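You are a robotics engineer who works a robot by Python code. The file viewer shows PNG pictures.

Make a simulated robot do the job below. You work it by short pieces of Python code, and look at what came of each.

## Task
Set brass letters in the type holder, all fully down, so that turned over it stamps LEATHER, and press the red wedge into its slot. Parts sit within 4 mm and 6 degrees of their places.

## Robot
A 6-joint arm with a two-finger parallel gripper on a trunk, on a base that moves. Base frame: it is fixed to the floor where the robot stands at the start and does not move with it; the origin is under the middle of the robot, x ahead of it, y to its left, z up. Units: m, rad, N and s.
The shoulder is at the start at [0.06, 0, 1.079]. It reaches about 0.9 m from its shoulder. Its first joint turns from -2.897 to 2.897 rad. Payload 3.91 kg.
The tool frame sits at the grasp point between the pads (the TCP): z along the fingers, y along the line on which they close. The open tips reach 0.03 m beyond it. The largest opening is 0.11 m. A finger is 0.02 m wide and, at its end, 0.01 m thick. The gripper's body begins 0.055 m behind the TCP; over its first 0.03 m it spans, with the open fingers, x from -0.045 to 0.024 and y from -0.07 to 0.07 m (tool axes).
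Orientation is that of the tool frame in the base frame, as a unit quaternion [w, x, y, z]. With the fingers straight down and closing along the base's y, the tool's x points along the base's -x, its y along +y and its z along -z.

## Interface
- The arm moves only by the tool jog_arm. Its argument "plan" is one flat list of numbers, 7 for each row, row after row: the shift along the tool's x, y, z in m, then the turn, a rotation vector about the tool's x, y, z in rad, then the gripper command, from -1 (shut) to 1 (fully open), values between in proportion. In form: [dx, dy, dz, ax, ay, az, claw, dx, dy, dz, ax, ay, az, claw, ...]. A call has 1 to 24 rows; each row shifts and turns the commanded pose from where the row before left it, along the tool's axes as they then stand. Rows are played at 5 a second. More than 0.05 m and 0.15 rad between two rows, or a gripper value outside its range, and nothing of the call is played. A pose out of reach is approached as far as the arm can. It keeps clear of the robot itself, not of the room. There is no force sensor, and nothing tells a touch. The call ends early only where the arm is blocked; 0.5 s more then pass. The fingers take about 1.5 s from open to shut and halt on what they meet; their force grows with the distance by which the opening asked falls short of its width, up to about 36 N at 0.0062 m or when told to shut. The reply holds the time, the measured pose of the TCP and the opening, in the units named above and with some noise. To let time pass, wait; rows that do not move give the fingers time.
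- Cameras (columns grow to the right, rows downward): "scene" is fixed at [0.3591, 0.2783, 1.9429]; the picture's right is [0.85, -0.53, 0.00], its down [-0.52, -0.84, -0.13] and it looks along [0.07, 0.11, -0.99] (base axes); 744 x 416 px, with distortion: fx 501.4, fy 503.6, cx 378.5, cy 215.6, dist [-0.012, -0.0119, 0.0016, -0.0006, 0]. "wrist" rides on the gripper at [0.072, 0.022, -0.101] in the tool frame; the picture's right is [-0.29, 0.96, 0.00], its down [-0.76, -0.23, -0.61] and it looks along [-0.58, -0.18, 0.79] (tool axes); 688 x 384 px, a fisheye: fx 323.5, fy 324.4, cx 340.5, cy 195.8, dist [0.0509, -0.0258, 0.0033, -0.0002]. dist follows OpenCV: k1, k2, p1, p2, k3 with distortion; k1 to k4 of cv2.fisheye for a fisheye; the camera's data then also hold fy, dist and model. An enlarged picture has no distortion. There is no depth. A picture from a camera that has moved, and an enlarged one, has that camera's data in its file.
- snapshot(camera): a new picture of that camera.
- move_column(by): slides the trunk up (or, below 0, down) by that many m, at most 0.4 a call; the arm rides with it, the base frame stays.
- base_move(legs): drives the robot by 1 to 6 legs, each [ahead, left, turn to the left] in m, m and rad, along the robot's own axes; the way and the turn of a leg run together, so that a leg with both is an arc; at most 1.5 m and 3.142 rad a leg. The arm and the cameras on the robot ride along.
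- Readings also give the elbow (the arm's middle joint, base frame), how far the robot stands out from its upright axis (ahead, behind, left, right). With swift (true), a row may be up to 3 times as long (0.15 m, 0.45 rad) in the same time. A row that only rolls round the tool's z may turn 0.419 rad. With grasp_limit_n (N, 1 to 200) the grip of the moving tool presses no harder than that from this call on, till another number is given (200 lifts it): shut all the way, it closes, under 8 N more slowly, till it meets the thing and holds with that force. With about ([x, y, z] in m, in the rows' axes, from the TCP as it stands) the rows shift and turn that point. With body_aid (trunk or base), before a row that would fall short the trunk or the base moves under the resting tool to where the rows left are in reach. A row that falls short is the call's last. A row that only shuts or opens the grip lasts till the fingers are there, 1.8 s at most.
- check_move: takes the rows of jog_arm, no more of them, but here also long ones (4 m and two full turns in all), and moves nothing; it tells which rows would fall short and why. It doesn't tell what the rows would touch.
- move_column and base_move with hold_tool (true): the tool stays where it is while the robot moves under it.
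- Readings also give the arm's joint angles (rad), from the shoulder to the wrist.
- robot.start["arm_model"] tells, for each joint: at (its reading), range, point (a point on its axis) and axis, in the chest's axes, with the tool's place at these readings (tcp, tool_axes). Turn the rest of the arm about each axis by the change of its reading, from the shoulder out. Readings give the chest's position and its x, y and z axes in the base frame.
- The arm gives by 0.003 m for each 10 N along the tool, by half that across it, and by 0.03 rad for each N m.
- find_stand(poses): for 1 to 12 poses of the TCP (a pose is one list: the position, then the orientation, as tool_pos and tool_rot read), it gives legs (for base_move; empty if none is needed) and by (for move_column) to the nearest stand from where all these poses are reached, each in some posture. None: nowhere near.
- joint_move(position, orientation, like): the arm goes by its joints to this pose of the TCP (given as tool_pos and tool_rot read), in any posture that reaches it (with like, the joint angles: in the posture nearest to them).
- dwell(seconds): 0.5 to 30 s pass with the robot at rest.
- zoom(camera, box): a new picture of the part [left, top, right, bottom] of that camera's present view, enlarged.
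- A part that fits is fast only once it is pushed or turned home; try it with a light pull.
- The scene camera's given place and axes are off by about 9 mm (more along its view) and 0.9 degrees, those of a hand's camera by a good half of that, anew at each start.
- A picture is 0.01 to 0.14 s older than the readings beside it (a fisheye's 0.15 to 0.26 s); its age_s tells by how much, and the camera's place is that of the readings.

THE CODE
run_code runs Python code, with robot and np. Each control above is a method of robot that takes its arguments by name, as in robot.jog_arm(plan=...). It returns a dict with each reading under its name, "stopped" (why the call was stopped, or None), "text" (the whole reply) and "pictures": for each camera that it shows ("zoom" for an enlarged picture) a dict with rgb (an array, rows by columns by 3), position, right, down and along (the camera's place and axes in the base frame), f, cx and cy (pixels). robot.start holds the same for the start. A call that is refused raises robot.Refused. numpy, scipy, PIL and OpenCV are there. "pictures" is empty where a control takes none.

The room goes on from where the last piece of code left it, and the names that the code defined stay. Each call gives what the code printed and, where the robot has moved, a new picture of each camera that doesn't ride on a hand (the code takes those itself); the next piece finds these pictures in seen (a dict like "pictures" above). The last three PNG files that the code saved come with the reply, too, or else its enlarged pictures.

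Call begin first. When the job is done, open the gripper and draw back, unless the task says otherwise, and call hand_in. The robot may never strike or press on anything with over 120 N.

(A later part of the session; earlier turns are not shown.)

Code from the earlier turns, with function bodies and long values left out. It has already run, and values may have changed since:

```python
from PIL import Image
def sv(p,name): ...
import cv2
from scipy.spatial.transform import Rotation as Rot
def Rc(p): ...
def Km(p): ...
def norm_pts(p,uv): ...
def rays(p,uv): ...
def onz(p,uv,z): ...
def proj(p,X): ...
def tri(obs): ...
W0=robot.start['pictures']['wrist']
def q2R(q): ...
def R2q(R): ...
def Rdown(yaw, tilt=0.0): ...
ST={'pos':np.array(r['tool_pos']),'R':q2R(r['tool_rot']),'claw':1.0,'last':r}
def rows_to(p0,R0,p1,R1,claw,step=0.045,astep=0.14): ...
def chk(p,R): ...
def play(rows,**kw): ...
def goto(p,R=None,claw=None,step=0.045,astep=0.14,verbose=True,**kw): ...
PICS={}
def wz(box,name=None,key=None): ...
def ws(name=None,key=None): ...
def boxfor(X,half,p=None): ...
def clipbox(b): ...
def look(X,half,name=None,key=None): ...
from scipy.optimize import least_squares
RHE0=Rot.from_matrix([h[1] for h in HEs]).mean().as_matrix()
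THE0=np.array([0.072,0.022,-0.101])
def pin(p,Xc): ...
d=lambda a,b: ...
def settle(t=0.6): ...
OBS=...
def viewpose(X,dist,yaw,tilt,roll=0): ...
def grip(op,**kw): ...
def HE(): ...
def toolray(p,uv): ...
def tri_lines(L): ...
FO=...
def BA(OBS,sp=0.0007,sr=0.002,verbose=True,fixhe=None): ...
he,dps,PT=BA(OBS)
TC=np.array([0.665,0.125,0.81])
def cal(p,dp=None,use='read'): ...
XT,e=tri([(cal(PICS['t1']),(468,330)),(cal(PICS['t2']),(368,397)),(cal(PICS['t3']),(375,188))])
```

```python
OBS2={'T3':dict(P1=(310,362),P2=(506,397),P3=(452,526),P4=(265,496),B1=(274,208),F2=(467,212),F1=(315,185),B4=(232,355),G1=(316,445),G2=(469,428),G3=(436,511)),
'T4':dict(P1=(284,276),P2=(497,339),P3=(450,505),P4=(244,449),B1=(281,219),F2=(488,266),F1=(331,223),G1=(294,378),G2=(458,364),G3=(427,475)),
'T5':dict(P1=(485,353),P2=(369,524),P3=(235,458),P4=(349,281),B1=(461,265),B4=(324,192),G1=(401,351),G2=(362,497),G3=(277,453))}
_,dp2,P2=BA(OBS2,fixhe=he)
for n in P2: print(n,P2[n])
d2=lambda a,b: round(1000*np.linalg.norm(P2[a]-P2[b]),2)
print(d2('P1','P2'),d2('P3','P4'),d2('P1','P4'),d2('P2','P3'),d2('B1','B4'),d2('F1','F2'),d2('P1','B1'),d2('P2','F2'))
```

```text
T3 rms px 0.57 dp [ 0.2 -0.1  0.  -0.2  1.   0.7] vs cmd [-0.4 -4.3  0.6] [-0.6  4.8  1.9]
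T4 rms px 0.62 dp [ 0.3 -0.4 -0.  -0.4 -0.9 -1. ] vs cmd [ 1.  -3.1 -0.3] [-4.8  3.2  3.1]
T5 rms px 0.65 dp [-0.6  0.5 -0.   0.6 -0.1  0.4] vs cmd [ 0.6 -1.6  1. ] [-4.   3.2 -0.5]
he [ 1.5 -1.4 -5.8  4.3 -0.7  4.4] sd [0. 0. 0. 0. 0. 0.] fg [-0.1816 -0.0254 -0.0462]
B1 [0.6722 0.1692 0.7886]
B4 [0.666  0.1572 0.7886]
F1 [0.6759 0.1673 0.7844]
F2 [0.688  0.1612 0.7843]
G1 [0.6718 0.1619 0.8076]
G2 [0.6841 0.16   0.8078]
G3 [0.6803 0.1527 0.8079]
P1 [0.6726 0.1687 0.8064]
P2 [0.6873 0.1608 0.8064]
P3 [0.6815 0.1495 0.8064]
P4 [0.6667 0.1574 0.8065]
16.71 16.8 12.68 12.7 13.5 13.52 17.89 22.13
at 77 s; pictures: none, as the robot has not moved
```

```python
from scipy.ndimage import map_coordinates, gaussian_filter, gaussian_filter1d
from PIL import ImageDraw
def Rz(a): return Rot.from_euler('z',a).as_matrix()
def projp(p,X):
    return pin(p,(np.asarray(X,float).reshape(-1,3)-p['position'])@Rc(p))
def chroma(p):
    a=np.asarray(p['rgb'],float); return gaussian_filter((a[...,0]-a[...,2]),0.8)
def satur(p):
    a=gaussian_filter(np.asarray(p['rgb'],float),(0.8,0.8,0)); return 100*(a[...,0]-a[...,2])/(a[...,0]+a[...,2]+20)
def gray(p): return gaussian_filter(np.asarray(p['rgb'],float).mean(2),0.8)
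def find_edges(img,uv,nrm,rng,pol):
    s=np.arange(-rng,rng+.01,0.5)
    P=uv[:,None,:]+s[None,:,None]*nrm[:,None,:]
    t=np.c_[-nrm[:,1],nrm[:,0]]
    v=sum(map_coordinates(img,[P[...,1]+k*t[:,1:2],P[...,0]+k*t[:,0:1]],order=1,mode='nearest') for k in(-2,-1,0,1,2))/5
    g=gaussian_filter1d(v,1.5,axis=1,order=1,mode='nearest')*2
    g=np.where(pol[:,None]==0,np.abs(g),g*pol[:,None])
    i=np.clip(g.argmax(1),1,len(s)-2); j=np.arange(len(uv))
    a,b,c=g[j,i-1],g[j,i],g[j,i+1]; den=a-2*b+c
    off=s[i]+0.5*np.clip(np.where(den<-1e-9,0.5*(a-c)/np.minimum(den,-1e-9),0),-1,1)
    H,W=img.shape; ok=(uv[:,0]>3)&(uv[:,0]<W-4)&(uv[:,1]>3)&(uv[:,1]<H-4)&(np.abs(off)<rng-0.6)
    return off,b*ok
def samp(segs,ds):
    P=[];T=[];N=[];pol=[];ids=[]
    for k,(a,b,n,pl) in enumerate(segs):
        a=np.array(a,float)/1000;b=np.array(b,float)/1000; m=max(2,int(np.linalg.norm(b-a)/ds))
        for u in np.linspace(0,1,m): P.append(a+u*(b-a));T.append((b-a)/np.linalg.norm(b-a));N.append(n);pol.append(pl);ids.append(k)
    return np.array(P),np.array(T),np.array(N,float),np.array(pol),np.array(ids)
def fit_edges(views,segs,posef,x0,sig,rngs=(10,5,3,3),ds=0.001,thr=1.0,vis=None):
    # views: list of (pic,img); posef(x)->(t,R)
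    P,T,N,pol,ids=samp(segs,ds); x=np.array(x0,float); x0=x.copy()
    for rng in rngs:
        t,R=posef(x); M=[]
        for p,img in views:
            W=t+P@R.T; uv=projp(p,W); tt=projp(p,W+1e-4*T@R.T)-uv; tt/=np.linalg.norm(tt,axis=1,keepdims=True)
            n=np.c_[-tt[:,1],tt[:,0]]; n*=np.sign(((projp(p,W+1e-4*N@R.T)-uv)*n).sum(1))[:,None]
            off,g=find_edges(img,uv,n,rng,pol); ok=g>thr
            if vis is not None: ok&=vis(p,W)
            M.append((p,ok,uv+off[:,None]*n,n))
        def res(x,parts=False):
            t,R=posef(x); o=[((projp(p,t+P[ok]@R.T)-q[ok])*n[ok]).sum(1) for p,ok,q,n in M]
            return o if parts else np.concatenate(o+[(x-x0)/sig])
        x=least_squares(res,x,x_scale=np.maximum(sig,1e-9),loss='cauchy',f_scale=max(0.8,rng/5)).x
    o=res(x,True); e=np.concatenate(o); idv=np.concatenate([ids[m[1]] for m in M])
    return x,dict(n=len(e),inl=int((np.abs(e)<1.2).sum()),med=float(np.median(np.abs(e))),per={k:(round(float(np.median(e[idv==k])),1),int((idv==k).sum())) for k in sorted(set(idv.tolist()))})
PW,PL=6.35,8.38   # plate half sizes; letter frame: X = up, Z up, origin at plate centre
PLATE=[((-PL+1,PW,0),(PL-1,PW,0),(0,1,0),1),((-PL+1,-PW,0),(PL-1,-PW,0),(0,-1,0),1),((PL,-PW+1,0),(PL,PW-1,0),(1,0,0),1),((-PL,-PW+1,0),(-PL,PW-1,0),(-1,0,0),1)]
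def letter_lines():
    L=[]
    for sx,sy,z in[(PL,PW,0)]:
        L.append([(sx,sy,z),(-sx,sy,z),(-sx,-sy,z),(sx,-sy,z),(sx,sy,z)])
    for y in(7,-7): L.append([(9,y,0),(9,y,-22),(-4.8,y,-22),(-4.8,y,-17.8),(-9,y,-17.8),(-9,y,0)])
    L.append([(0,0,0),(9,0,0)])
    return [np.array(l,float)/1000 for l in L]
def draw(p,items,name,gain=1.0):
    im=np.clip(np.asarray(p['rgb'],float)*gain,0,255).astype(np.uint8).copy()
    for lines,(t,R),col in items:
        for l in lines:
            uv=projp(p,t+l@R.T); cv2.polylines(im,[np.round(uv*16).astype(np.int32)],False,col,1,cv2.LINE_AA,4)
    Image.fromarray(im).save(name+'.png')
ZL=0.8064
def lpose(x): return np.array([x[0],x[1],ZL]),Rz(x[2])
goto([0.63,0.135,0.96],Rdown(0.0,0.3)); settle(); pa=look([0.63,0.135,0.8],130,'a','m1')
goto([0.75,0.125,0.96],Rdown(0.0,0.3)); settle(); pb=look([0.735,0.125,0.8],130,'b','m2')
```

```text
at [0.6305, 0.1352, 0.9599] err mm [ 0.5  0.2 -0.1] rot mrad [0. 1. 0.] open 0.1101 q [0.435, 0.805, 0.0, 1.3, -0.031, 1.337, -0.093] chest z 1.0786
at [0.75, 0.125, 0.9581] err mm [ 0.   0.  -1.9] rot mrad [2. 7. 2.] open 0.1101 q [0.428, 1.126, 0.0, 0.682, -0.028, 1.635, -0.098] chest z 1.0786
at 81 s; pictures: scene, a.png, b.png
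```

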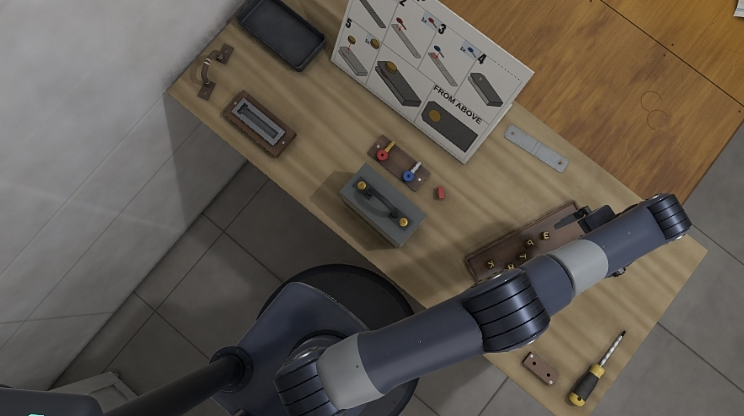

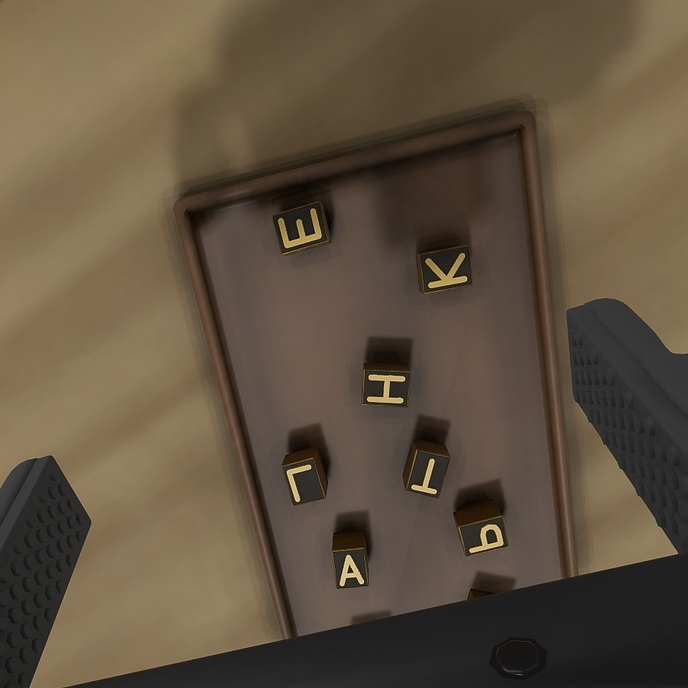

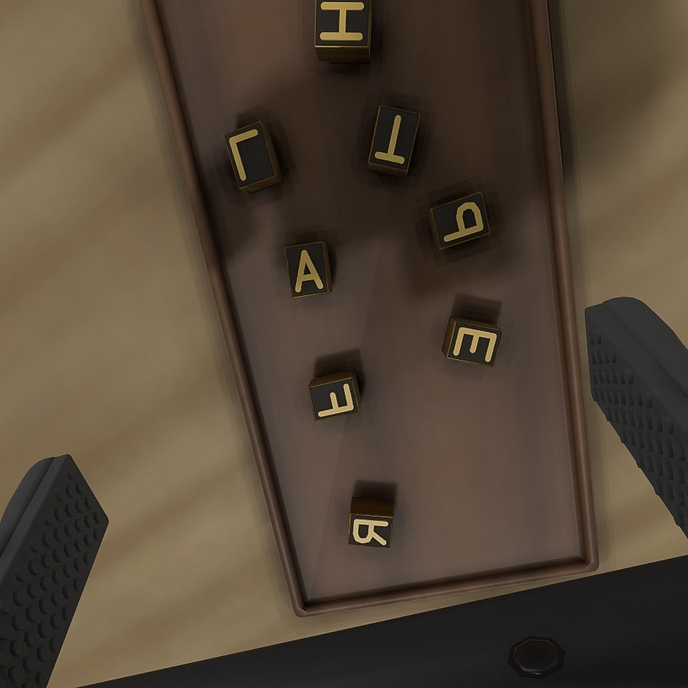

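```python
INIT={'E1':('m1',(301,228),(326,223)),'K':('m1',(446,270),(470,268)),'H':('m1',(386,388),(408,388)),'L':('m2',(250,154),(257,182)),'T':('m2',(394,139),(387,166)),'P':('m2',(462,220),(486,215)),'A':('m2',(309,269),(307,243)),'E2':('m2',(474,344),(449,340)),'F':('m2',(335,401),(357,397)),'R':('m2',(371,532),(350,531))}
LET={};items={'m1':[],'m2':[]}
for n,(k,c,u) in INIT.items():
    p=cal(PICS[k]); X=onz(p,[c,u],ZL+0.001); th=np.arctan2(*(X[1]-X[0])[[1,0]])
    x,info=fit_edges([(p,satur(p))],PLATE,lpose,[X[0,0],X[0,1],th],np.array([.002,.002,.1]),rngs=(4,3,3))
    LET[n]=x; items[k].append((letter_lines(),lpose(x),(0,255,0)))
    yaw=(x[2]+np.pi/2+np.pi)%(2*np.pi)-np.pi
    print(n,x[:2],np.degrees(x[2]).round(1),'yaw',round(yaw,2),info)
draw(cal(PICS['m1']),items['m1'],'a',1.4);draw(cal(PICS['m2']),items['m2'],'b',1.4)
def rect(c,th,hx,hy): return (c[:2]+np.array([[hx,hy],[-hx,hy],[-hx,-hy],[hx,-hy]])@Rz(th)[:2,:2].T)
def polyd(a,b):
    def one(a,b): return min(-cv2.pointPolygonTest((b*1000).astype(np.float32),tuple((q*1000).tolist()),True) for i in range(4) for q in np.linspace(a[i],a[(i+1)%4],20))
    return min(one(a,b),one(b,a))
XOFF=0.004
def grasp_pose(x,z):
    R=Rdown(x[2]+np.pi/2); return np.array([x[0],x[1],z])-R[:,0]*XOFF,R
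left=list(LET)
for n in ['L','E1','A','T','H','E2','R']:
    left.remove(n); t,R=grasp_pose(LET[n],0)
    print(n,sorted([(round(polyd(rect(t+s*R[:,1]*(0.014+0.005),LET[n][2],0.005,0.01),rect(LET[m],LET[m][2],.009,.007)),1),m) for s in(1,-1) for m in left])[:2])
```

```text
E1 [0.5762 0.1365] 89.4 yaw 3.13 {'n': 36, 'inl': 31, 'med': 0.29400937834327745, 'per': {0: (0.3, 14), 1: (0.5, 9), 2: (0.1, 10), 3: (1.3, 3)}}
K [0.6044 0.183 ] 83.6 yaw 3.03 {'n': 37, 'inl': 34, 'med': 0.5977285647899137, 'per': {0: (0.1, 14), 1: (1.8, 3), 2: (0.8, 10), 3: (1.0, 10)}}
H [0.639  0.1527] 70.8 yaw 2.81 {'n': 46, 'inl': 34, 'med': 0.6716976780144291, 'per': {0: (0.6, 14), 1: (0.9, 12), 2: (1.8, 10), 3: (0.5, 10)}}
L [0.6672 0.11  ] -0.6 yaw 1.56 {'n': 42, 'inl': 40, 'med': 0.3523076588672137, 'per': {0: (-0.2, 14), 1: (-0.6, 8), 2: (0.5, 10), 3: (0.5, 10)}}
T [0.6768 0.1587] -28.3 yaw 1.08 {'n': 48, 'inl': 35, 'med': 0.6398655374169917, 'per': {0: (0.4, 14), 1: (1.6, 14), 2: (0.7, 10), 3: (0.6, 10)}}
P [0.7085 0.1749] 90.5 yaw -3.13 {'n': 48, 'inl': 38, 'med': 0.4454399878225303, 'per': {0: (0.1, 14), 1: (0.6, 14), 2: (0.7, 10), 3: (0.4, 10)}}
A [0.7088 0.1187] 170.3 yaw -1.74 {'n': 46, 'inl': 32, 'med': 0.7990767227505797, 'per': {0: (0.7, 12), 1: (1.0, 14), 2: (0.4, 10), 3: (1.7, 10)}}
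E2 [0.7502 0.1704] -117.1 yaw -0.47 {'n': 40, 'inl': 37, 'med': 0.4139428748793642, 'per': {0: (0.7, 13), 1: (0.3, 14), 2: (-0.2, 10), 3: (-0.5, 3)}}
F [0.7557 0.1152] 86.0 yaw 3.07 {'n': 46, 'inl': 37, 'med': 0.5687068952573617, 'per': {0: (2.5, 14), 1: (0.4, 12), 2: (0.4, 10), 3: (0.6, 10)}}
R [0.8112 0.1145] -109.2 yaw -0.33 {'n': 37, 'inl': 33, 'med': 0.15611133240486064, 'per': {0: (0.1, 9), 1: (0.0, 14), 2: (1.8, 4), 3: (0.2, 10)}}
L [(7.6, 'A'), (17.7, 'H')]
E1 [(20.0, 'K'), (47.2, 'H')]
A [(15.5, 'F'), (20.3, 'T')]
T [(3.9, 'P'), (7.3, 'H')]
H [(20.2, 'K'), (31.1, 'K')]
E2 [(18.1, 'F'), (22.9, 'P')]
R [(37.5, 'F'), (47.2, 'F')]
at 81 s; pictures: a.png, b.png
```

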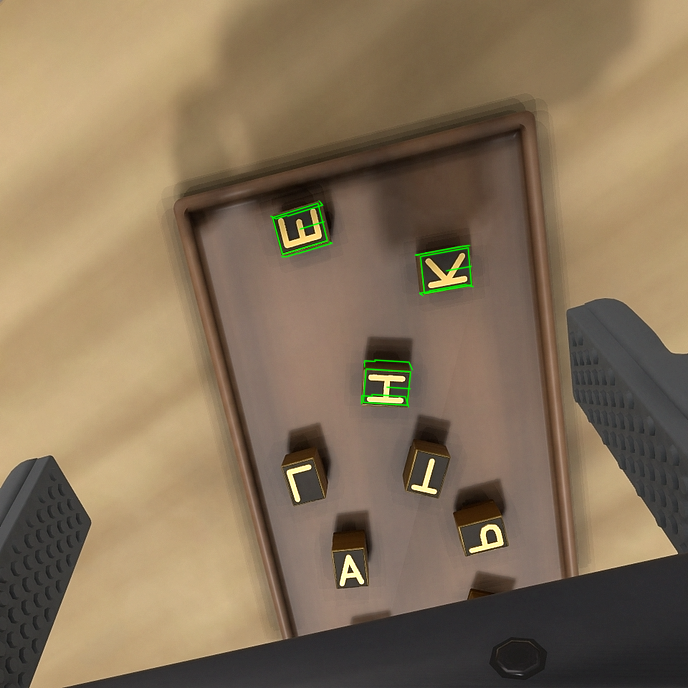

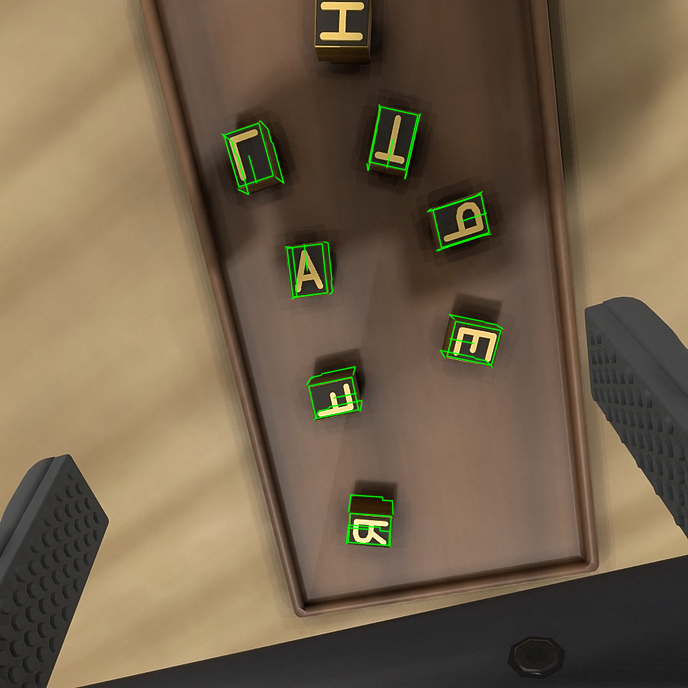

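```python
ay=(PT['G']+PT['H']+PT['C']+PT['D']-PT['E']-PT['F']-PT['A']-PT['B']); PHI=np.arctan2(ay[1],ay[0])-np.pi/2
HR=Rz(PHI); HO=(PT['E']+PT['F'])/2; HO[2]=0.8107
print(PHI,HO)
for n in PT: print(n,((PT[n]-HO)@HR*1000).round(1))
def ortho(p,t,R,xr,yr,res=10,z=0):
    xs=np.arange(xr[0],xr[1],1/res); ys=np.arange(yr[1],yr[0],-1/res)
    X,Y=np.meshgrid(xs,ys); W=t+np.c_[X.ravel(),Y.ravel(),np.full(X.size,z)]/1000@R.T
    uv=projp(p,W).astype(np.float32).reshape(X.shape+(2,))
    return cv2.remap(np.asarray(p['rgb']).astype(np.uint8),uv[...,0],uv[...,1],cv2.INTER_CUBIC)
ims=[ortho(cal(PICS[k],dps[k]),HO,HR,(-25,25),(-15,127),6) for k in ('h0','h3','h4','h8')]
Image.fromarray(np.clip(np.hstack(ims)*1.8,0,255).astype(np.uint8)).save('a.png')
```

```text
0.3275759636835769 [0.3375 0.7046 0.8107]
A [ 21.6 -10.   -0.1]
B [-21.7 -10.    0.1]
C [ 21.7 122.2   0.2]
D [-21.8 122.5  -0.4]
E [9.6 0.  0.6]
F [-9.6 -0.   0.1]
G [ 9.8 99.9 -0.1]
H [-9.8 99.8  0. ]
I [ 14.6 112.3   0.2]
J [-14.5 112.6  -0. ]
K [14.6 99.9  0. ]
L [-14.6 100.    0. ]
RL [-5.8 99.4 -7.4]
S1 [ -0.1 -20.3  -8.4]
S2 [  0.  132.8  -8.4]
W3 [ 37.5 140.4  -9.5]
at 81 s; pictures: a.png
```

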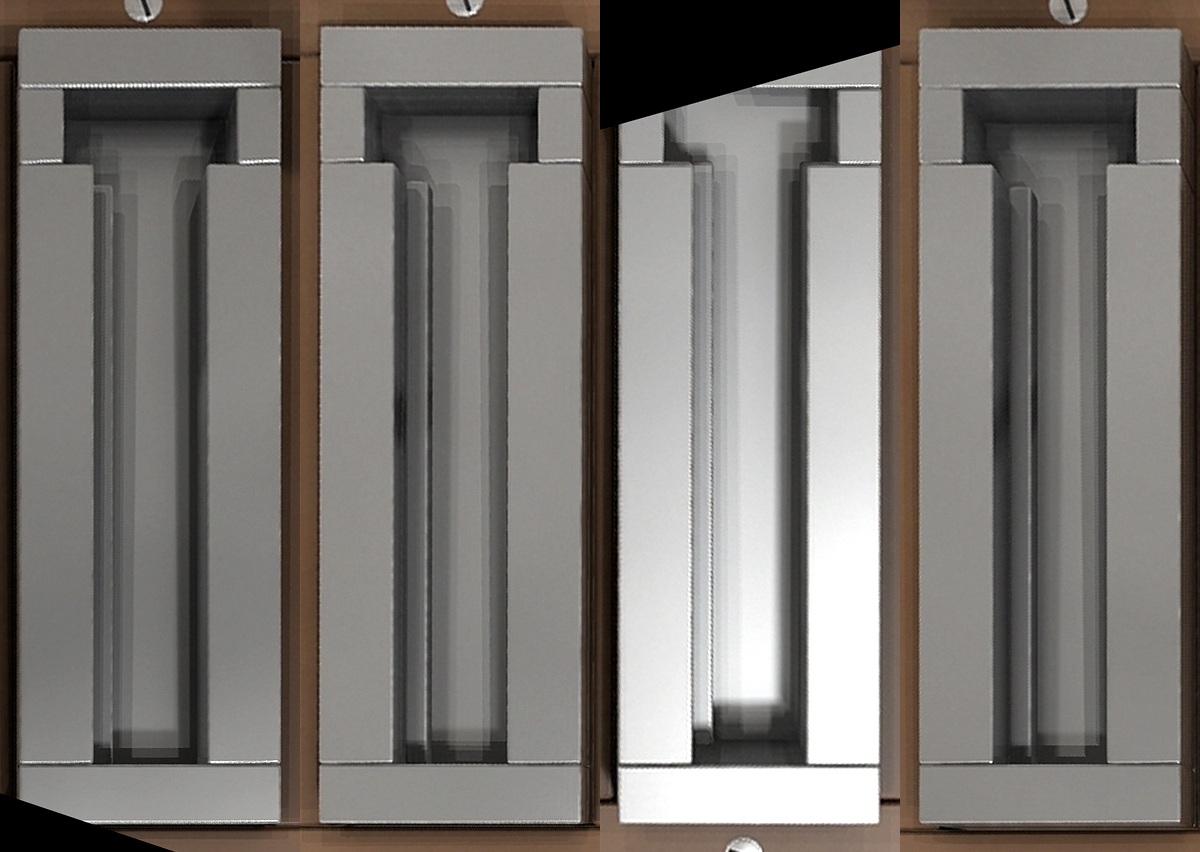

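```python
def wrap(a): return (a+np.pi)%(2*np.pi)-np.pi
def yaw_of(R): return np.arctan2(R[1,1],R[0,1])-np.pi/2
def gotoy(p,yaw,claw=None,**kw):
    # move with explicit (unwrapped) yaw, tool vertical
    p=np.array(p,float); y0=ST['yaw']; n=int(max(1,np.ceil(abs(yaw-y0)/2.0))); p0=ST['pos'].copy()
    claw=ST['claw'] if claw is None else claw
    rows=[];pp,RR=p0,ST['R']
    for i in range(1,n+1):
        pi=p0+(p-p0)*i/n; Ri=Rdown(y0+(yaw-y0)*i/n); rows+=rows_to(pp,RR,pi,Ri,claw,kw.get('step',0.045),kw.get('astep',0.14)); pp,RR=pi,Ri
    r=play(rows); ST['last']=r; ST['claw']=claw
    if r['stopped']:
        ST['pos']=np.array(r['tool_pos']); ST['R']=q2R(r['tool_rot']); ST['yaw']=y0+wrap(yaw_of(ST['R'])-y0); raise RuntimeError('stopped')
    ST['pos']=p; ST['R']=Rdown(yaw); ST['yaw']=yaw
    e=np.array(r['tool_pos'])-p; er=Rot.from_matrix(q2R(r['tool_rot'])@ST['R'].T).as_rotvec()
    if kw.get('verbose',True): print('at',r['tool_pos'],'err',(e*1000).round(1),(er*1000).round(0),'open',r['opening'],'q7',r['joint angles'][6])
    return r
def toolcam(p):
    q=dict(p); th,Rh=HE(); q['position']=th; q['right'],q['down'],q['along']=Rh.T; return q
def hitbox(o,W,lo,hi):
    dd=W-o; dd=np.where(np.abs(dd)<1e-12,1e-12,dd); t1=(np.array(lo)-o)/dd; t2=(np.array(hi)-o)/dd
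    tn=np.minimum(t1,t2).max(1); tf=np.maximum(t1,t2).min(1); return (tn<tf)&(tn<0.999)&(tf>0)
def vis_tool(W,op,m=0.0006):
    o=HE()[0]; h=op/2
    hid=np.zeros(len(W),bool)
    for s in(1,-1):
        for (a,b,z1,xx) in[(h-m,h+0.011,0.030+m,0.0102+m),(h+0.002,h+0.018,0.014,0.012)]:
            hid|=hitbox(o,W,[-xx,min(s*a,s*b),-0.06],[xx,max(s*a,s*b),z1])
    hid|=hitbox(o,W,[-0.05,-0.08,-0.09],[0.026,0.08,-0.053])
    return ~hid
RLT=np.array([[0,-1,0],[-1,0,0],[0,0,-1.]]).T   # letter axes in tool frame: X(up)=-y, Y=-x, Z=-z
def ltool(x): return np.array(x[:3]),Rot.from_rotvec(x[3:6]).as_matrix()@RLT
def lookT(Xt,half,name=None,key=None):
    c=proj(toolcam(W0),[Xt])[0]; return wz(clipbox([c[0]-half,c[1]-half,c[0]+half,c[1]+half]),name,key)
def meas_letter(x0,sig,name='a',half=48,rngs=(25,12,5,3,3)):
    p=toolcam(lookT(np.array(x0[:3])+[0,0,0.006],half)); op=ST['last']['opening']
    x,info=fit_edges([(p,satur(p))],PLATE,ltool,x0,np.array(sig),rngs=rngs,ds=0.0005,vis=lambda p,W:vis_tool(W,op))
    draw(p,[(letter_lines(),ltool(x),(0,255,0))],name,1.4)
    print('letter in tool mm',(x[:3]*1000).round(2),'deg',np.degrees(x[3:]).round(2),info)
    return x,p
def in_tool(xl):
    t,R=np.array(ST['last']['tool_pos']),q2R(ST['last']['tool_rot'])
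    return np.r_[R.T@(lpose(xl)[0]-t),Rot.from_matrix(R.T@Rz(xl[2])@RLT.T).as_rotvec()]
OFFT=np.array([0.0005,-0.002,0])
goto([0.68,0.12,0.93],Rdown(0.0)); ST['yaw']=0.0
cur='L'; t,R=grasp_pose(LET[cur],0.86)
gotoy(t-OFFT+[0,0,0.03],1.56,claw=0.028/0.055-1); gotoy(t-OFFT,1.56); settle()
x0=in_tool(LET[cur]); print(x0)
xl,p=meas_letter(x0,[.003,.003,.003,.002,.002,.05])
```

```text
at [0.6792, 0.1191, 0.9303] err mm [-0.8 -0.9  0.3] rot mrad [ 2.  2. -2.] open 0.1101 q [0.468, 0.817, 0.0, 1.354, 0.002, 0.97, -0.14] chest z 1.0789
at [0.6673, 0.1156, 0.8899] err [ 0.6 -0.4 -0.1] [-1.  4. -1.] open 0.0283 q7 -1.702
at [0.6678, 0.1149, 0.8587] err [ 1.1 -1.1 -1.3] [-1.  4. -3.] open 0.0283 q7 -1.7
[ 0.0049  0.0003  0.0526  0.0042 -0.0014 -0.0034]
letter in tool mm [ 3.74 -0.88 54.36] deg [ 0.24 -0.69 -1.17] {'n': 100, 'inl': 100, 'med': 0.04897738384582259, 'per': {0: (-0.0, 29), 1: (-0.0, 29), 2: (0.0, 21), 3: (0.1, 21)}}
at 86 s; pictures: scene, a.png
```

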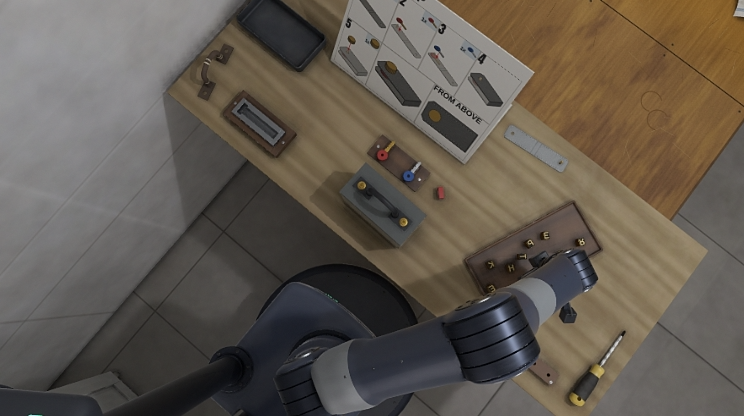

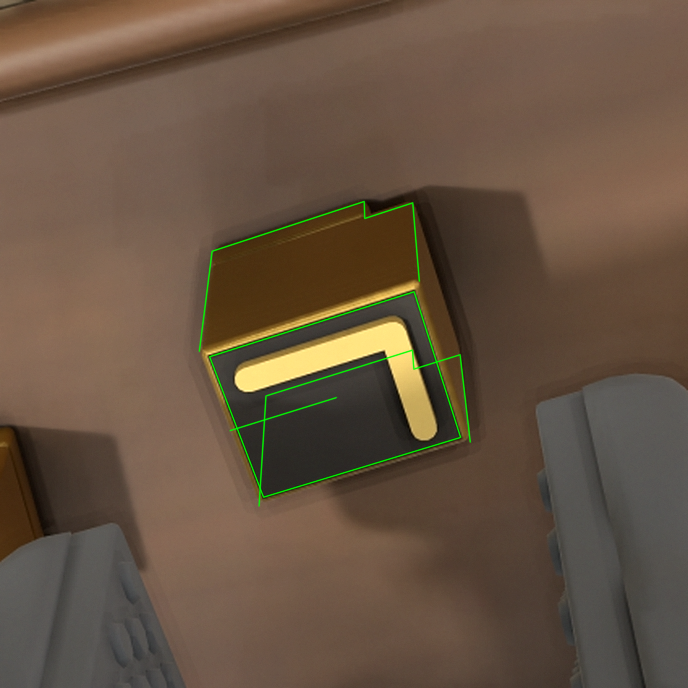

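```python
def servo_to(xl,target,dyaw=True,step=0.02):
    # move the tool so that the (resting) thing gets to 'target' in the tool frame
    dlt=ST['R']@(xl[:3]-np.array(target)); y=ST['yaw']-(xl[5] if dyaw else 0)
    gotoy(ST['pos']+dlt,y,step=step); settle()
    return np.r_[target,xl[3:5],0 if dyaw else xl[5]]
x0=servo_to(xl,[XOFF,0,0.035])
xl,p=meas_letter(x0,[.002,.002,.002,.001,.001,.05],'a',rngs=(16,8,3,3))
x0=servo_to(xl,[XOFF,0,0.0225])
xl,p=meas_letter(x0,[.002,.002,.002,.001,.001,.05],'b',rngs=(16,8,3,3))
```

```text
at [0.6677, 0.116, 0.8391] err [ 0.1 -0.2 -1.5] [-4.  4.  5.] open 0.0283 q7 -1.726
letter in tool mm [ 4.36  0.75 34.07] deg [ 0.25 -0.69  0.47] {'n': 100, 'inl': 100, 'med': 0.06857584459458728, 'per': {0: (-0.0, 29), 1: (0.0, 29), 2: (0.0, 21), 3: (-0.0, 21)}}
at [0.6678, 0.1162, 0.8268] err [ 1.   0.4 -2.3] [ 1.  4. -1.] open 0.0283 q7 -1.719
letter in tool mm [ 4.23 -0.17 21.9 ] deg [ 0.26 -0.67 -0.32] {'n': 100, 'inl': 99, 'med': 0.10506604018800629, 'per': {0: (0.1, 29), 1: (0.1, 29), 2: (-0.1, 21), 3: (-0.1, 21)}}
at 89 s; pictures: scene, a.png, b.png
```

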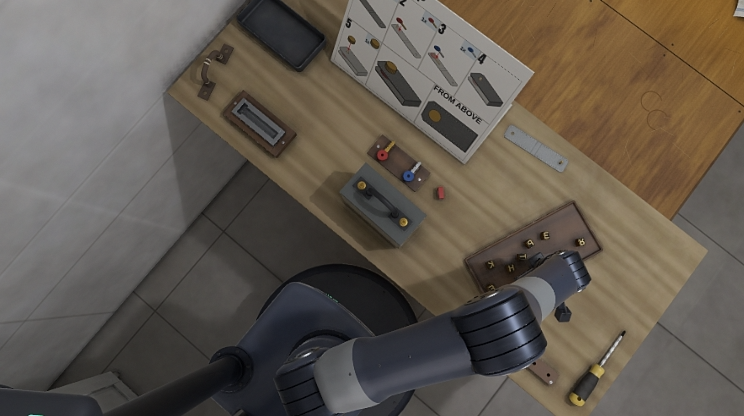

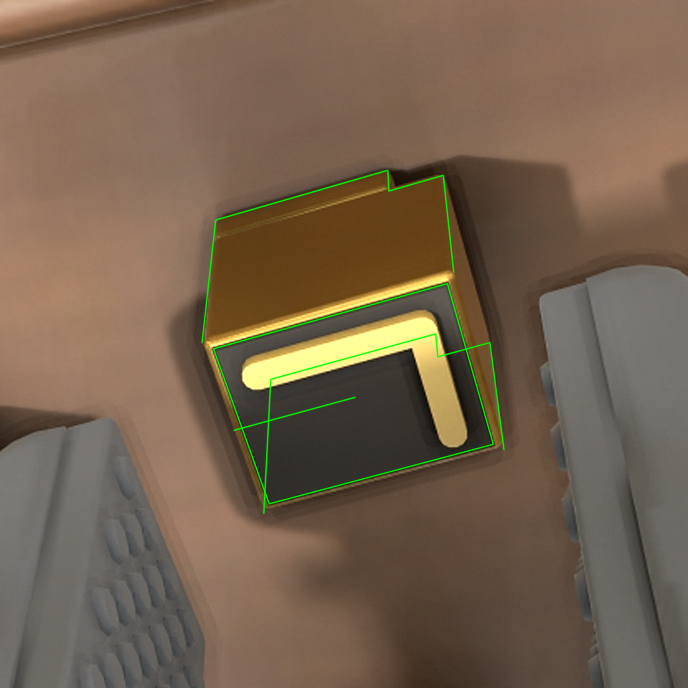

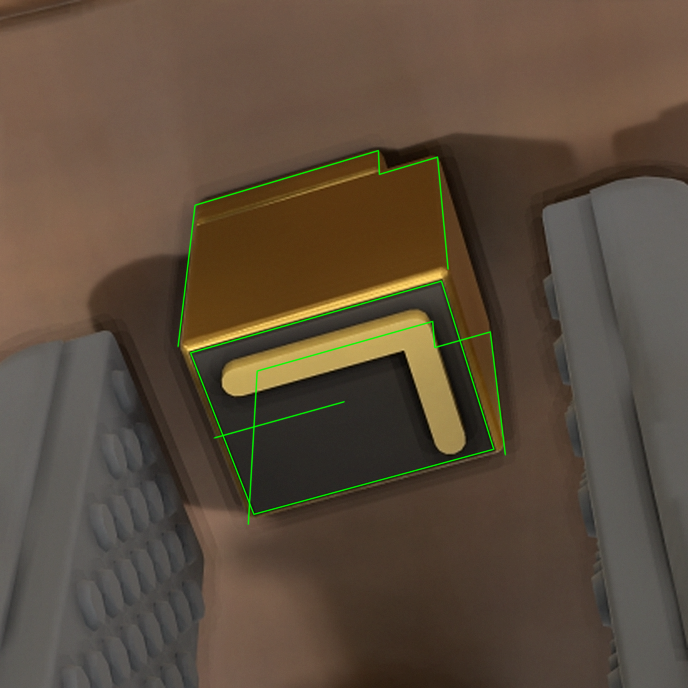

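```python
r=grip(0.0,grasp_limit_n=15); r=settle(); print(r['opening'])
xl1,p=meas_letter(xl,[.002,.002,.002,.01,.003,.05],'a',rngs=(16,8,3,3))
gotoy(ST['pos']+[0,0,0.04],ST['yaw'],step=0.015); settle()
xh,p=meas_letter(xl1,[.002,.002,.002,.01,.003,.05],'b',rngs=(16,8,3,3))
```

```text
0.0173
letter in tool mm [ 4.24 -0.17 21.71] deg [ 0.26 -0.67 -0.07] {'n': 54, 'inl': 54, 'med': 0.03884784222399474, 'per': {0: (-0.0, 25), 1: (-0.0, 29)}}
at [0.6682, 0.1156, 0.8672] err [ 1.4 -0.2 -1.9] [-6. -0. -3.] open 0.0173 q7 -1.714
letter in tool mm [ 4.24 -0.17 21.71] deg [ 0.26 -0.67 -0.07] {'n': 54, 'inl': 54, 'med': 0.053928549823779356, 'per': {0: (0.0, 25), 1: (-0.0, 29)}}
at 92 s; pictures: scene, a.png, b.png
```

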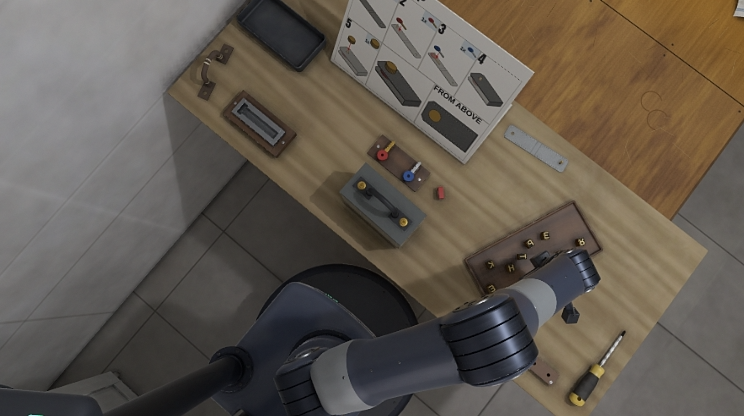

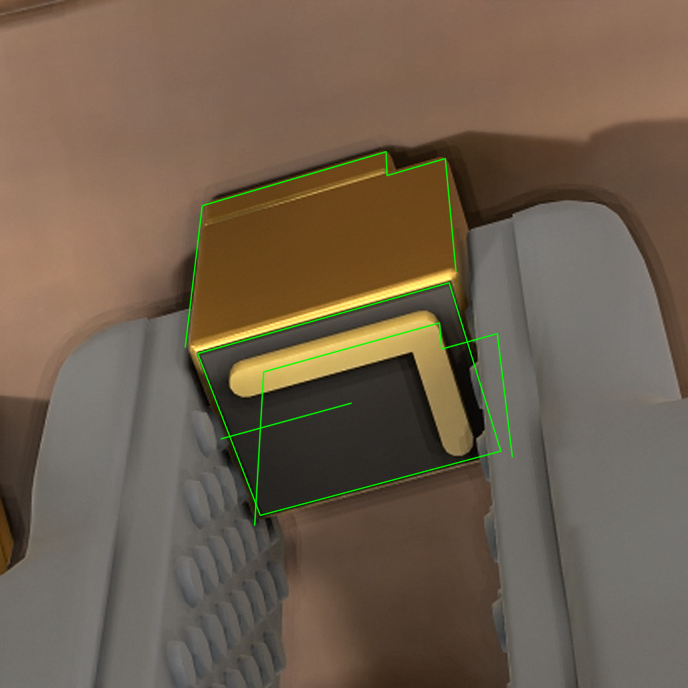

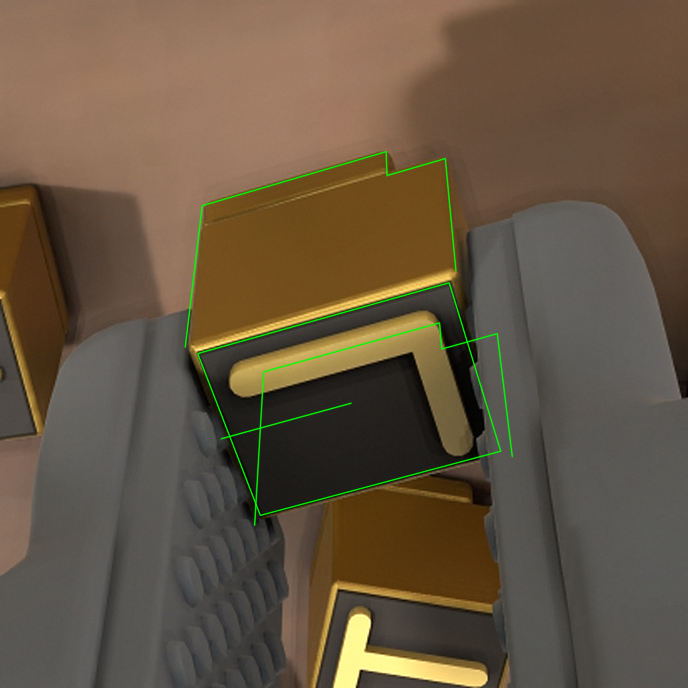

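```python
def vis_tool(W,op,m=0.0006,tight=True):
    o=HE()[0]; h=op/2+(0.0004 if tight else -0.001)
    hid=np.zeros(len(W),bool)
    for s in(1,-1):
        for (a,b,z1,xx) in[(h,h+0.012,0.030+m,0.0102+m),(h+0.003,h+0.019,0.015,0.012)]:
            hid|=hitbox(o,W,[-xx,min(s*a,s*b),-0.06],[xx,max(s*a,s*b),z1])
    hid|=hitbox(o,W,[-0.05,-0.08,-0.09],[0.026,0.08,-0.053])
    return ~hid
xh,p=meas_letter(xh,[.002,.002,.001,.005,.002,.05],'b',rngs=(8,3,3))
HW,CW=21.7,9.6
HSEG=[((HW,-8,0),(HW,120,0),(1,0,0),-1),((-HW,-8,0),(-HW,120,0),(-1,0,0),-1),
((-20,-10,0),(20,-10,0),(0,-1,0),-1),((-20,122.3,0),(20,122.3,0),(0,1,0),-1),
((CW,2,0),(CW,98,0),(-1,0,0),-1),((-CW,2,0),(-CW,98,0),(1,0,0),-1),
((-8,0,0),(8,0,0),(0,1,0),-1),((-13,112.4,0),(13,112.4,0),(0,-1,0),-1),
((14.6,101.5,0),(14.6,111,0),(-1,0,0),-1),((-14.6,101.5,0),(-14.6,111,0),(1,0,0),-1)]
HLINES=[np.array(l,float)/1000 for l in [[(HW,-10,0),(HW,122.3,0),(-HW,122.3,0),(-HW,-10,0),(HW,-10,0)],[(CW,0,0),(CW,100,0),(14.6,100,0),(14.6,112.4,0),(-14.6,112.4,0),(-14.6,100,0),(-CW,100,0),(-CW,0,0),(CW,0,0)]]]
HYAW=PHI+np.pi/2
NSET=0
def meas_holder(xh=None,name='c',half=150,rngs=(14,7,3,3),heldlines=None,heldbox=(.008,.0095,.023),quiet=False):
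    # returns tool pose in the holder frame
    tr,Rr=np.array(ST['last']['tool_pos']),q2R(ST['last']['tool_rot']); op=ST['last']['opening']
    t0=Rr.T@(HO-tr); R0=Rr.T@HR
    p=toolcam(wz([350-half,0,350+half,2*half]))
    def posef(x):
        Q=Rot.from_rotvec(x[3:]).as_matrix(); return Q@t0+x[:3],Q@R0
    def vis(p,W):
        v=vis_tool(W,op,0.0015,False); o=HE()[0]
        if xh is not None: v&=~hitbox(o,W,xh[:3]+[-heldbox[0],-heldbox[1],-.002],xh[:3]+[heldbox[0],heldbox[1],heldbox[2]])
        if NSET: v&=~hitbox(R0.T@(o-t0),(W-t0)@R0,[-.0105,-.001,-.001],[.0105,NSET*0.0142+0.002,0.014])
        return v
    x,info=fit_edges([(p,gray(p))],HSEG,posef,np.zeros(6),np.array([.002,.002,.002,.004,.004,.01]),rngs=rngs,ds=0.001,thr=1.0,vis=vis)
    t,R=posef(x); items=[(HLINES,(t,R),(0,255,255))]
    Rt=R.T; tt=-R.T@t
    out=dict(t=tt,R=Rt,pic=p,hp=(t,R))
    if xh is not None:
        lt,lR=ltool(xh); items.append((heldlines or letter_lines(),(lt,lR),(0,255,0)))
        out['top']=tt+Rt@lt; out['bot']=tt+Rt@(lt+lR@[0,0,-0.022]); out['rv']=Rot.from_matrix(Rt@lR).as_rotvec()
    if name: draw(p,items,name,1.5)
    if not quiet: print('holder corr',(x*1000).round(1),info['n'],info['inl'],round(info['med'],2),{k:v[0] for k,v in info['per'].items()})
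    if xh is not None: print('  held top',(out['top']*1000).round(2),'bot',(out['bot']*1000).round(2),'deg',np.degrees(out['rv']).round(2))
    else: print('  tcp in holder',(tt*1000).round(2))
    return out
OFFH=np.array([-0.0018,-0.002,0])
def hpose(Y,zbot,xh):
    R=Rdown(HYAW); return HO+HR@[0,Y,zbot]-R@(xh[:3]+[0,0,0.022])-OFFH
def to_holder(Y,zbot,xh):
    ZT=1.02
    gotoy([ST['pos'][0],ST['pos'][1],0.97],ST['yaw'],verbose=False)
    y0=ST['yaw']; 
    gotoy([0.58,0.20,ZT],y0+(HYAW-y0)*0.4,verbose=False)
    gotoy([0.45,0.47,ZT],y0+(HYAW-y0)*0.8,verbose=False)
    t=hpose(Y,zbot,xh)
    gotoy([t[0],t[1],ZT-0.02],HYAW,verbose=False)
    gotoy(t+[0,0,0.02],HYAW,verbose=False); gotoy(t,HYAW,step=0.01); settle()
to_holder(0.012,0.012,xh)
xh,p=meas_letter(xh,[.002,.002,.001,.005,.002,.05],'b',rngs=(8,3,3))
m=meas_holder(xh)
```

```text
letter in tool mm [ 4.73  0.03 20.79] deg [ 0.29  0.07 -0.02] {'n': 83, 'inl': 83, 'med': 0.07956356559579472, 'per': {0: (0.0, 27), 1: (0.0, 29), 2: (0.0, 21), 3: (-0.1, 6)}}
at [0.3342, 0.7204, 0.8646] err [ 0.3 -2.1 -0.9] [-2. -3.  1.] open 0.0173 q7 -0.614
letter in tool mm [ 4.74  0.04 20.75] deg [ 0.23  0.04 -0.05] {'n': 83, 'inl': 83, 'med': 0.07813420025451032, 'per': {0: (-0.0, 27), 1: (-0.0, 29), 2: (0.1, 21), 3: (0.1, 6)}}
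holder corr [ 1.9  0.4 -1.4  0.5  0.4  0.4] 189 189 0.09 {0: -0.0, 1: -0.2, 2: 0.1, 4: 0.0, 5: -0.7, 6: 0.9}
  held top [ 2.35 13.25 32.05] bot [ 2.48 13.17 10.05] deg [-0.2  -0.33  0.11]
at 101 s; pictures: scene, b.png, c.png
```

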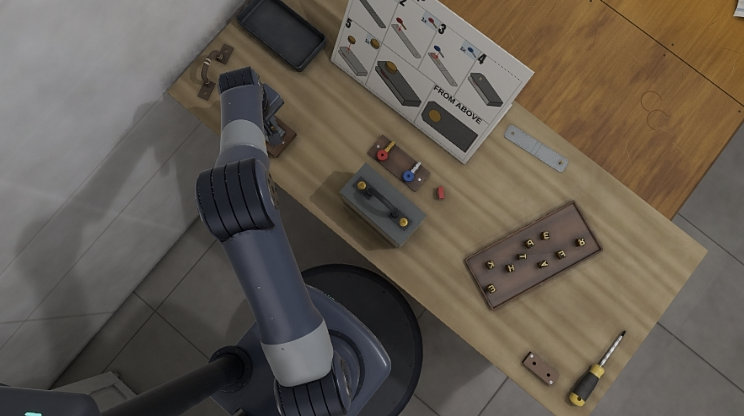

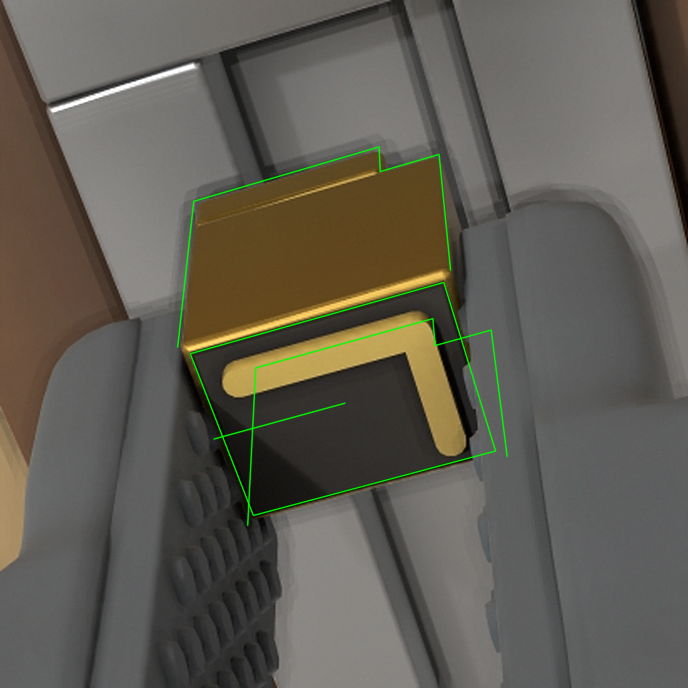

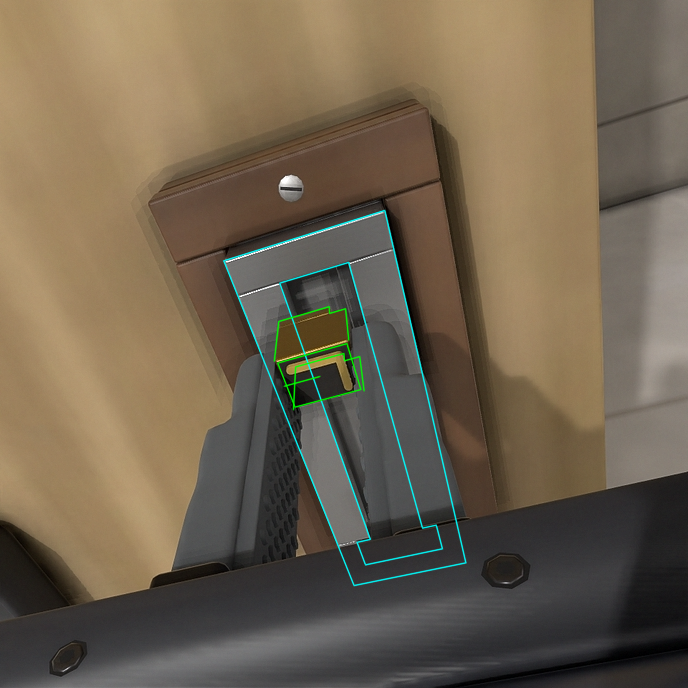

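```python
def hmove(dv,dyaw=0,step=0.004):
    gotoy(ST['pos']+HR@np.array(dv),ST['yaw']+dyaw,step=step,verbose=False); settle()
def hservo(m,target,xh,gain=(1,1,1),yaw=True,name='c',step=0.004):
    dv=(np.array(target)-m['bot'])*gain
    hmove(dv,-m['rv'][2] if (yaw and abs(m['rv'][2])>0.008) else 0,step)
    print('moved',(dv*1000).round(2)); return meas_holder(xh,name,half=110)
m=hservo(m,[0,0.011,0.004],xh)
m=hservo(m,[0,0.011,0.002],xh)
```

```text
moved [-2.48 -2.17 -6.05]
holder corr [ 0.7  0.8 -0.4  2.4 -0.2  0.2] 155 138 0.17 {0: 0.1, 1: -0.2, 2: 0.1, 4: 0.1, 5: -0.8, 6: 1.4}
  held top [ 0.32 10.11 26.6 ] bot [ 0.41 10.02  4.6 ] deg [-0.24 -0.22  0.1 ]
moved [-0.41  0.98 -2.6 ]
holder corr [ 1.3  1.2 -0.4 15.   0.5  1.4] 144 125 0.14 {0: 0.1, 1: -0.1, 2: 0.1, 4: 0.1, 5: -0.9, 6: 1.5}
  held top [-0.25 11.02 23.86] bot [-0.44 10.95  1.86] deg [-0.2   0.5   0.17]
at 104 s; pictures: scene, c.png
```

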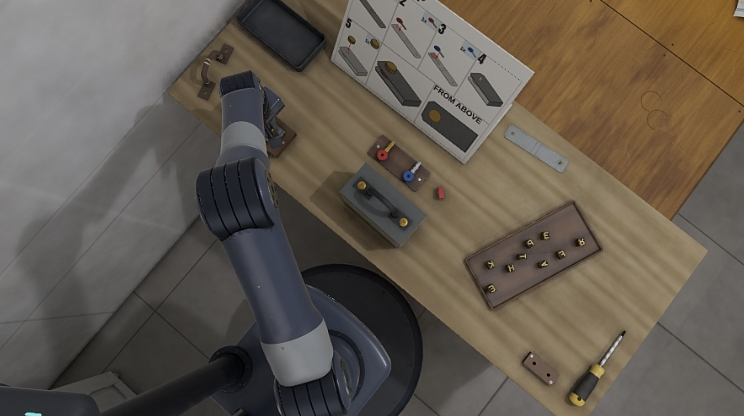

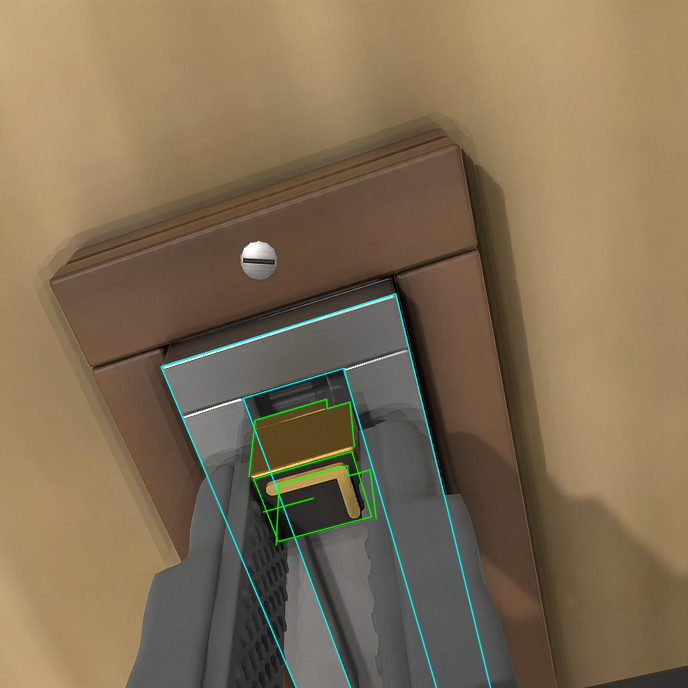

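```python
def fit_edges(views,segs,posef,x0,sig,rngs=(10,5,3,3),ds=0.001,thr=1.0,vis=None,w0=0.7):
    P,T,N,pol,ids=samp(segs,ds); x=np.array(x0,float); x0=x.copy()
    for rng in rngs:
        t,R=posef(x); M=[]
        for p,img in views:
            W=t+P@R.T; uv=projp(p,W); tt=projp(p,W+1e-4*T@R.T)-uv; tt/=np.linalg.norm(tt,axis=1,keepdims=True)
            n=np.c_[-tt[:,1],tt[:,0]]; n*=np.sign(((projp(p,W+1e-4*N@R.T)-uv)*n).sum(1))[:,None]
            off,g=find_edges(img,uv,n,rng,pol); ok=g>thr
            if vis is not None: ok&=vis(p,W)
            M.append((p,ok,uv+off[:,None]*n,n))
        c=max(0.8,rng/5)
        def res(x,parts=False):
            t,R=posef(x); o=[((projp(p,t+P[ok]@R.T)-q[ok])*n[ok]).sum(1) for p,ok,q,n in M]
            if parts: return o
            e=np.concatenate(o); e=np.sign(e)*c*np.sqrt(np.log1p((e/c)**2))
            return np.r_[w0*e,(x-x0)/sig]
        x=least_squares(res,x,x_scale=np.maximum(sig,1e-9)).x
    o=res(x,True); e=np.concatenate(o); idv=np.concatenate([ids[m[1]] for m in M])
    return x,dict(n=len(e),inl=int((np.abs(e)<1.2).sum()),med=round(float(np.median(np.abs(e))),2),per={k:(round(float(np.median(e[idv==k])),1),int((idv==k).sum())) for k in sorted(set(idv.tolist()))})
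CW=9.5
HSEG[4]=((CW,2,0),(CW,98,0),(-1,0,0),-1); HSEG[5]=((-CW,2,0),(-CW,98,0),(1,0,0),-1); HSEG[6]=((-8,0.2,0),(8,0.2,0),(0,1,0),-1)
def meas_holder(xh=None,name='c',half=112,rngs=(16,8,3,3),heldlines=None,heldbox=(.008,.0095,.023),quiet=False,hh=0.022):
    tr,Rr=np.array(ST['last']['tool_pos']),q2R(ST['last']['tool_rot']); op=ST['last']['opening']
    t0=Rr.T@(HO-tr); R0=Rr.T@HR
    p=toolcam(wz([340-half,10,340+half,10+2*half]))
    def posef(x):
        Q=Rot.from_rotvec(x[3:]).as_matrix(); return Q@t0+x[:3],Q@R0
    def vis(p,W):
        v=vis_tool(W,op,0.0015,False); o=HE()[0]
        if xh is not None: v&=~hitbox(o,W,xh[:3]+[-heldbox[0],-heldbox[1],-.002],xh[:3]+[heldbox[0],heldbox[1],heldbox[2]])
        if NSET: v&=~hitbox(R0.T@(o-t0),(W-t0)@R0,[-.0105,-.001,-.001],[.0105,NSET*0.0142+0.002,0.014])
        return v
    x,info=fit_edges([(p,gray(p))],HSEG,posef,np.zeros(6),np.array([.0015,.0015,.0015,.003,.003,.01]),rngs=rngs,ds=0.001,thr=1.0,vis=vis)
    t,R=posef(x); items=[(HLINES,(t,R),(0,255,255))]
    Rt=R.T; tt=-R.T@t
    out=dict(t=tt,R=Rt,pic=p,hp=(t,R))
    if xh is not None:
        lt,lR=ltool(xh); items.append((heldlines or letter_lines(),(lt,lR),(0,255,0)))
        out['top']=tt+Rt@lt; out['bot']=tt+Rt@(lt+lR@[0,0,-hh]); out['rv']=Rot.from_matrix(Rt@lR).as_rotvec()
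    if name: draw(p,items,name,1.5)
    if not quiet: print('holder corr',(x*1000).round(1),info['n'],info['inl'],round(info['med'],2),{k:v[0] for k,v in info['per'].items()})
    if xh is not None: print('  held top',(out['top']*1000).round(2),'bot',(out['bot']*1000).round(2),'deg',np.degrees(out['rv']).round(2))
    else: print('  tcp in holder',(tt*1000).round(2))
    return out
def hservo(m,target,xh,gain=(1,1,1),yaw=True,name='c',step=0.004,**kw):
    dv=(np.array(target)-m['bot'])*gain
    hmove(dv,-m['rv'][2] if (yaw and abs(m['rv'][2])>0.01) else 0,step)
    print('moved',(dv*1000).round(2)); return meas_holder(xh,name,**kw)
xh,p=meas_letter(np.r_[xh[:3],0.004,-0.002,0],[.002,.002,.001,.003,.002,.05],'b',rngs=(8,3,3))
m=meas_holder(xh)
m=hservo(m,[0,0.011,0.0012],xh)
sv(lookT([0.008,0,0.04],55),'a.png')
```

```text
letter in tool mm [ 4.66  0.01 20.9 ] deg [ 0.22 -0.12 -0.03] {'n': 83, 'inl': 83, 'med': 0.08, 'per': {0: (-0.0, 27), 1: (-0.0, 29), 2: (0.0, 21), 3: (0.0, 6)}}
holder corr [ 1.4  0.5 -0.7  0.7 -0.1  1.8] 149 130 0.25 {0: 0.1, 1: -0.1, 2: 0.1, 4: 0.3, 5: -0.1, 6: 2.3}
  held top [-0.59 11.23 23.39] bot [-0.47 11.2   1.39] deg [-0.07 -0.32  0.17]
moved [ 0.47 -0.2  -0.19]
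holder corr [ 1.   0.   0.1  0.6 -0.1  1.6] 156 138 0.24 {0: 0.2, 1: -0.1, 2: 0.1, 4: 0.3, 5: -0.1, 6: 2.3}
  held top [ 0.26 11.71 22.53] bot [ 0.38 11.68  0.53] deg [-0.08 -0.32  0.16]
at 105 s; pictures: scene, b.png, c.png, a.png
```

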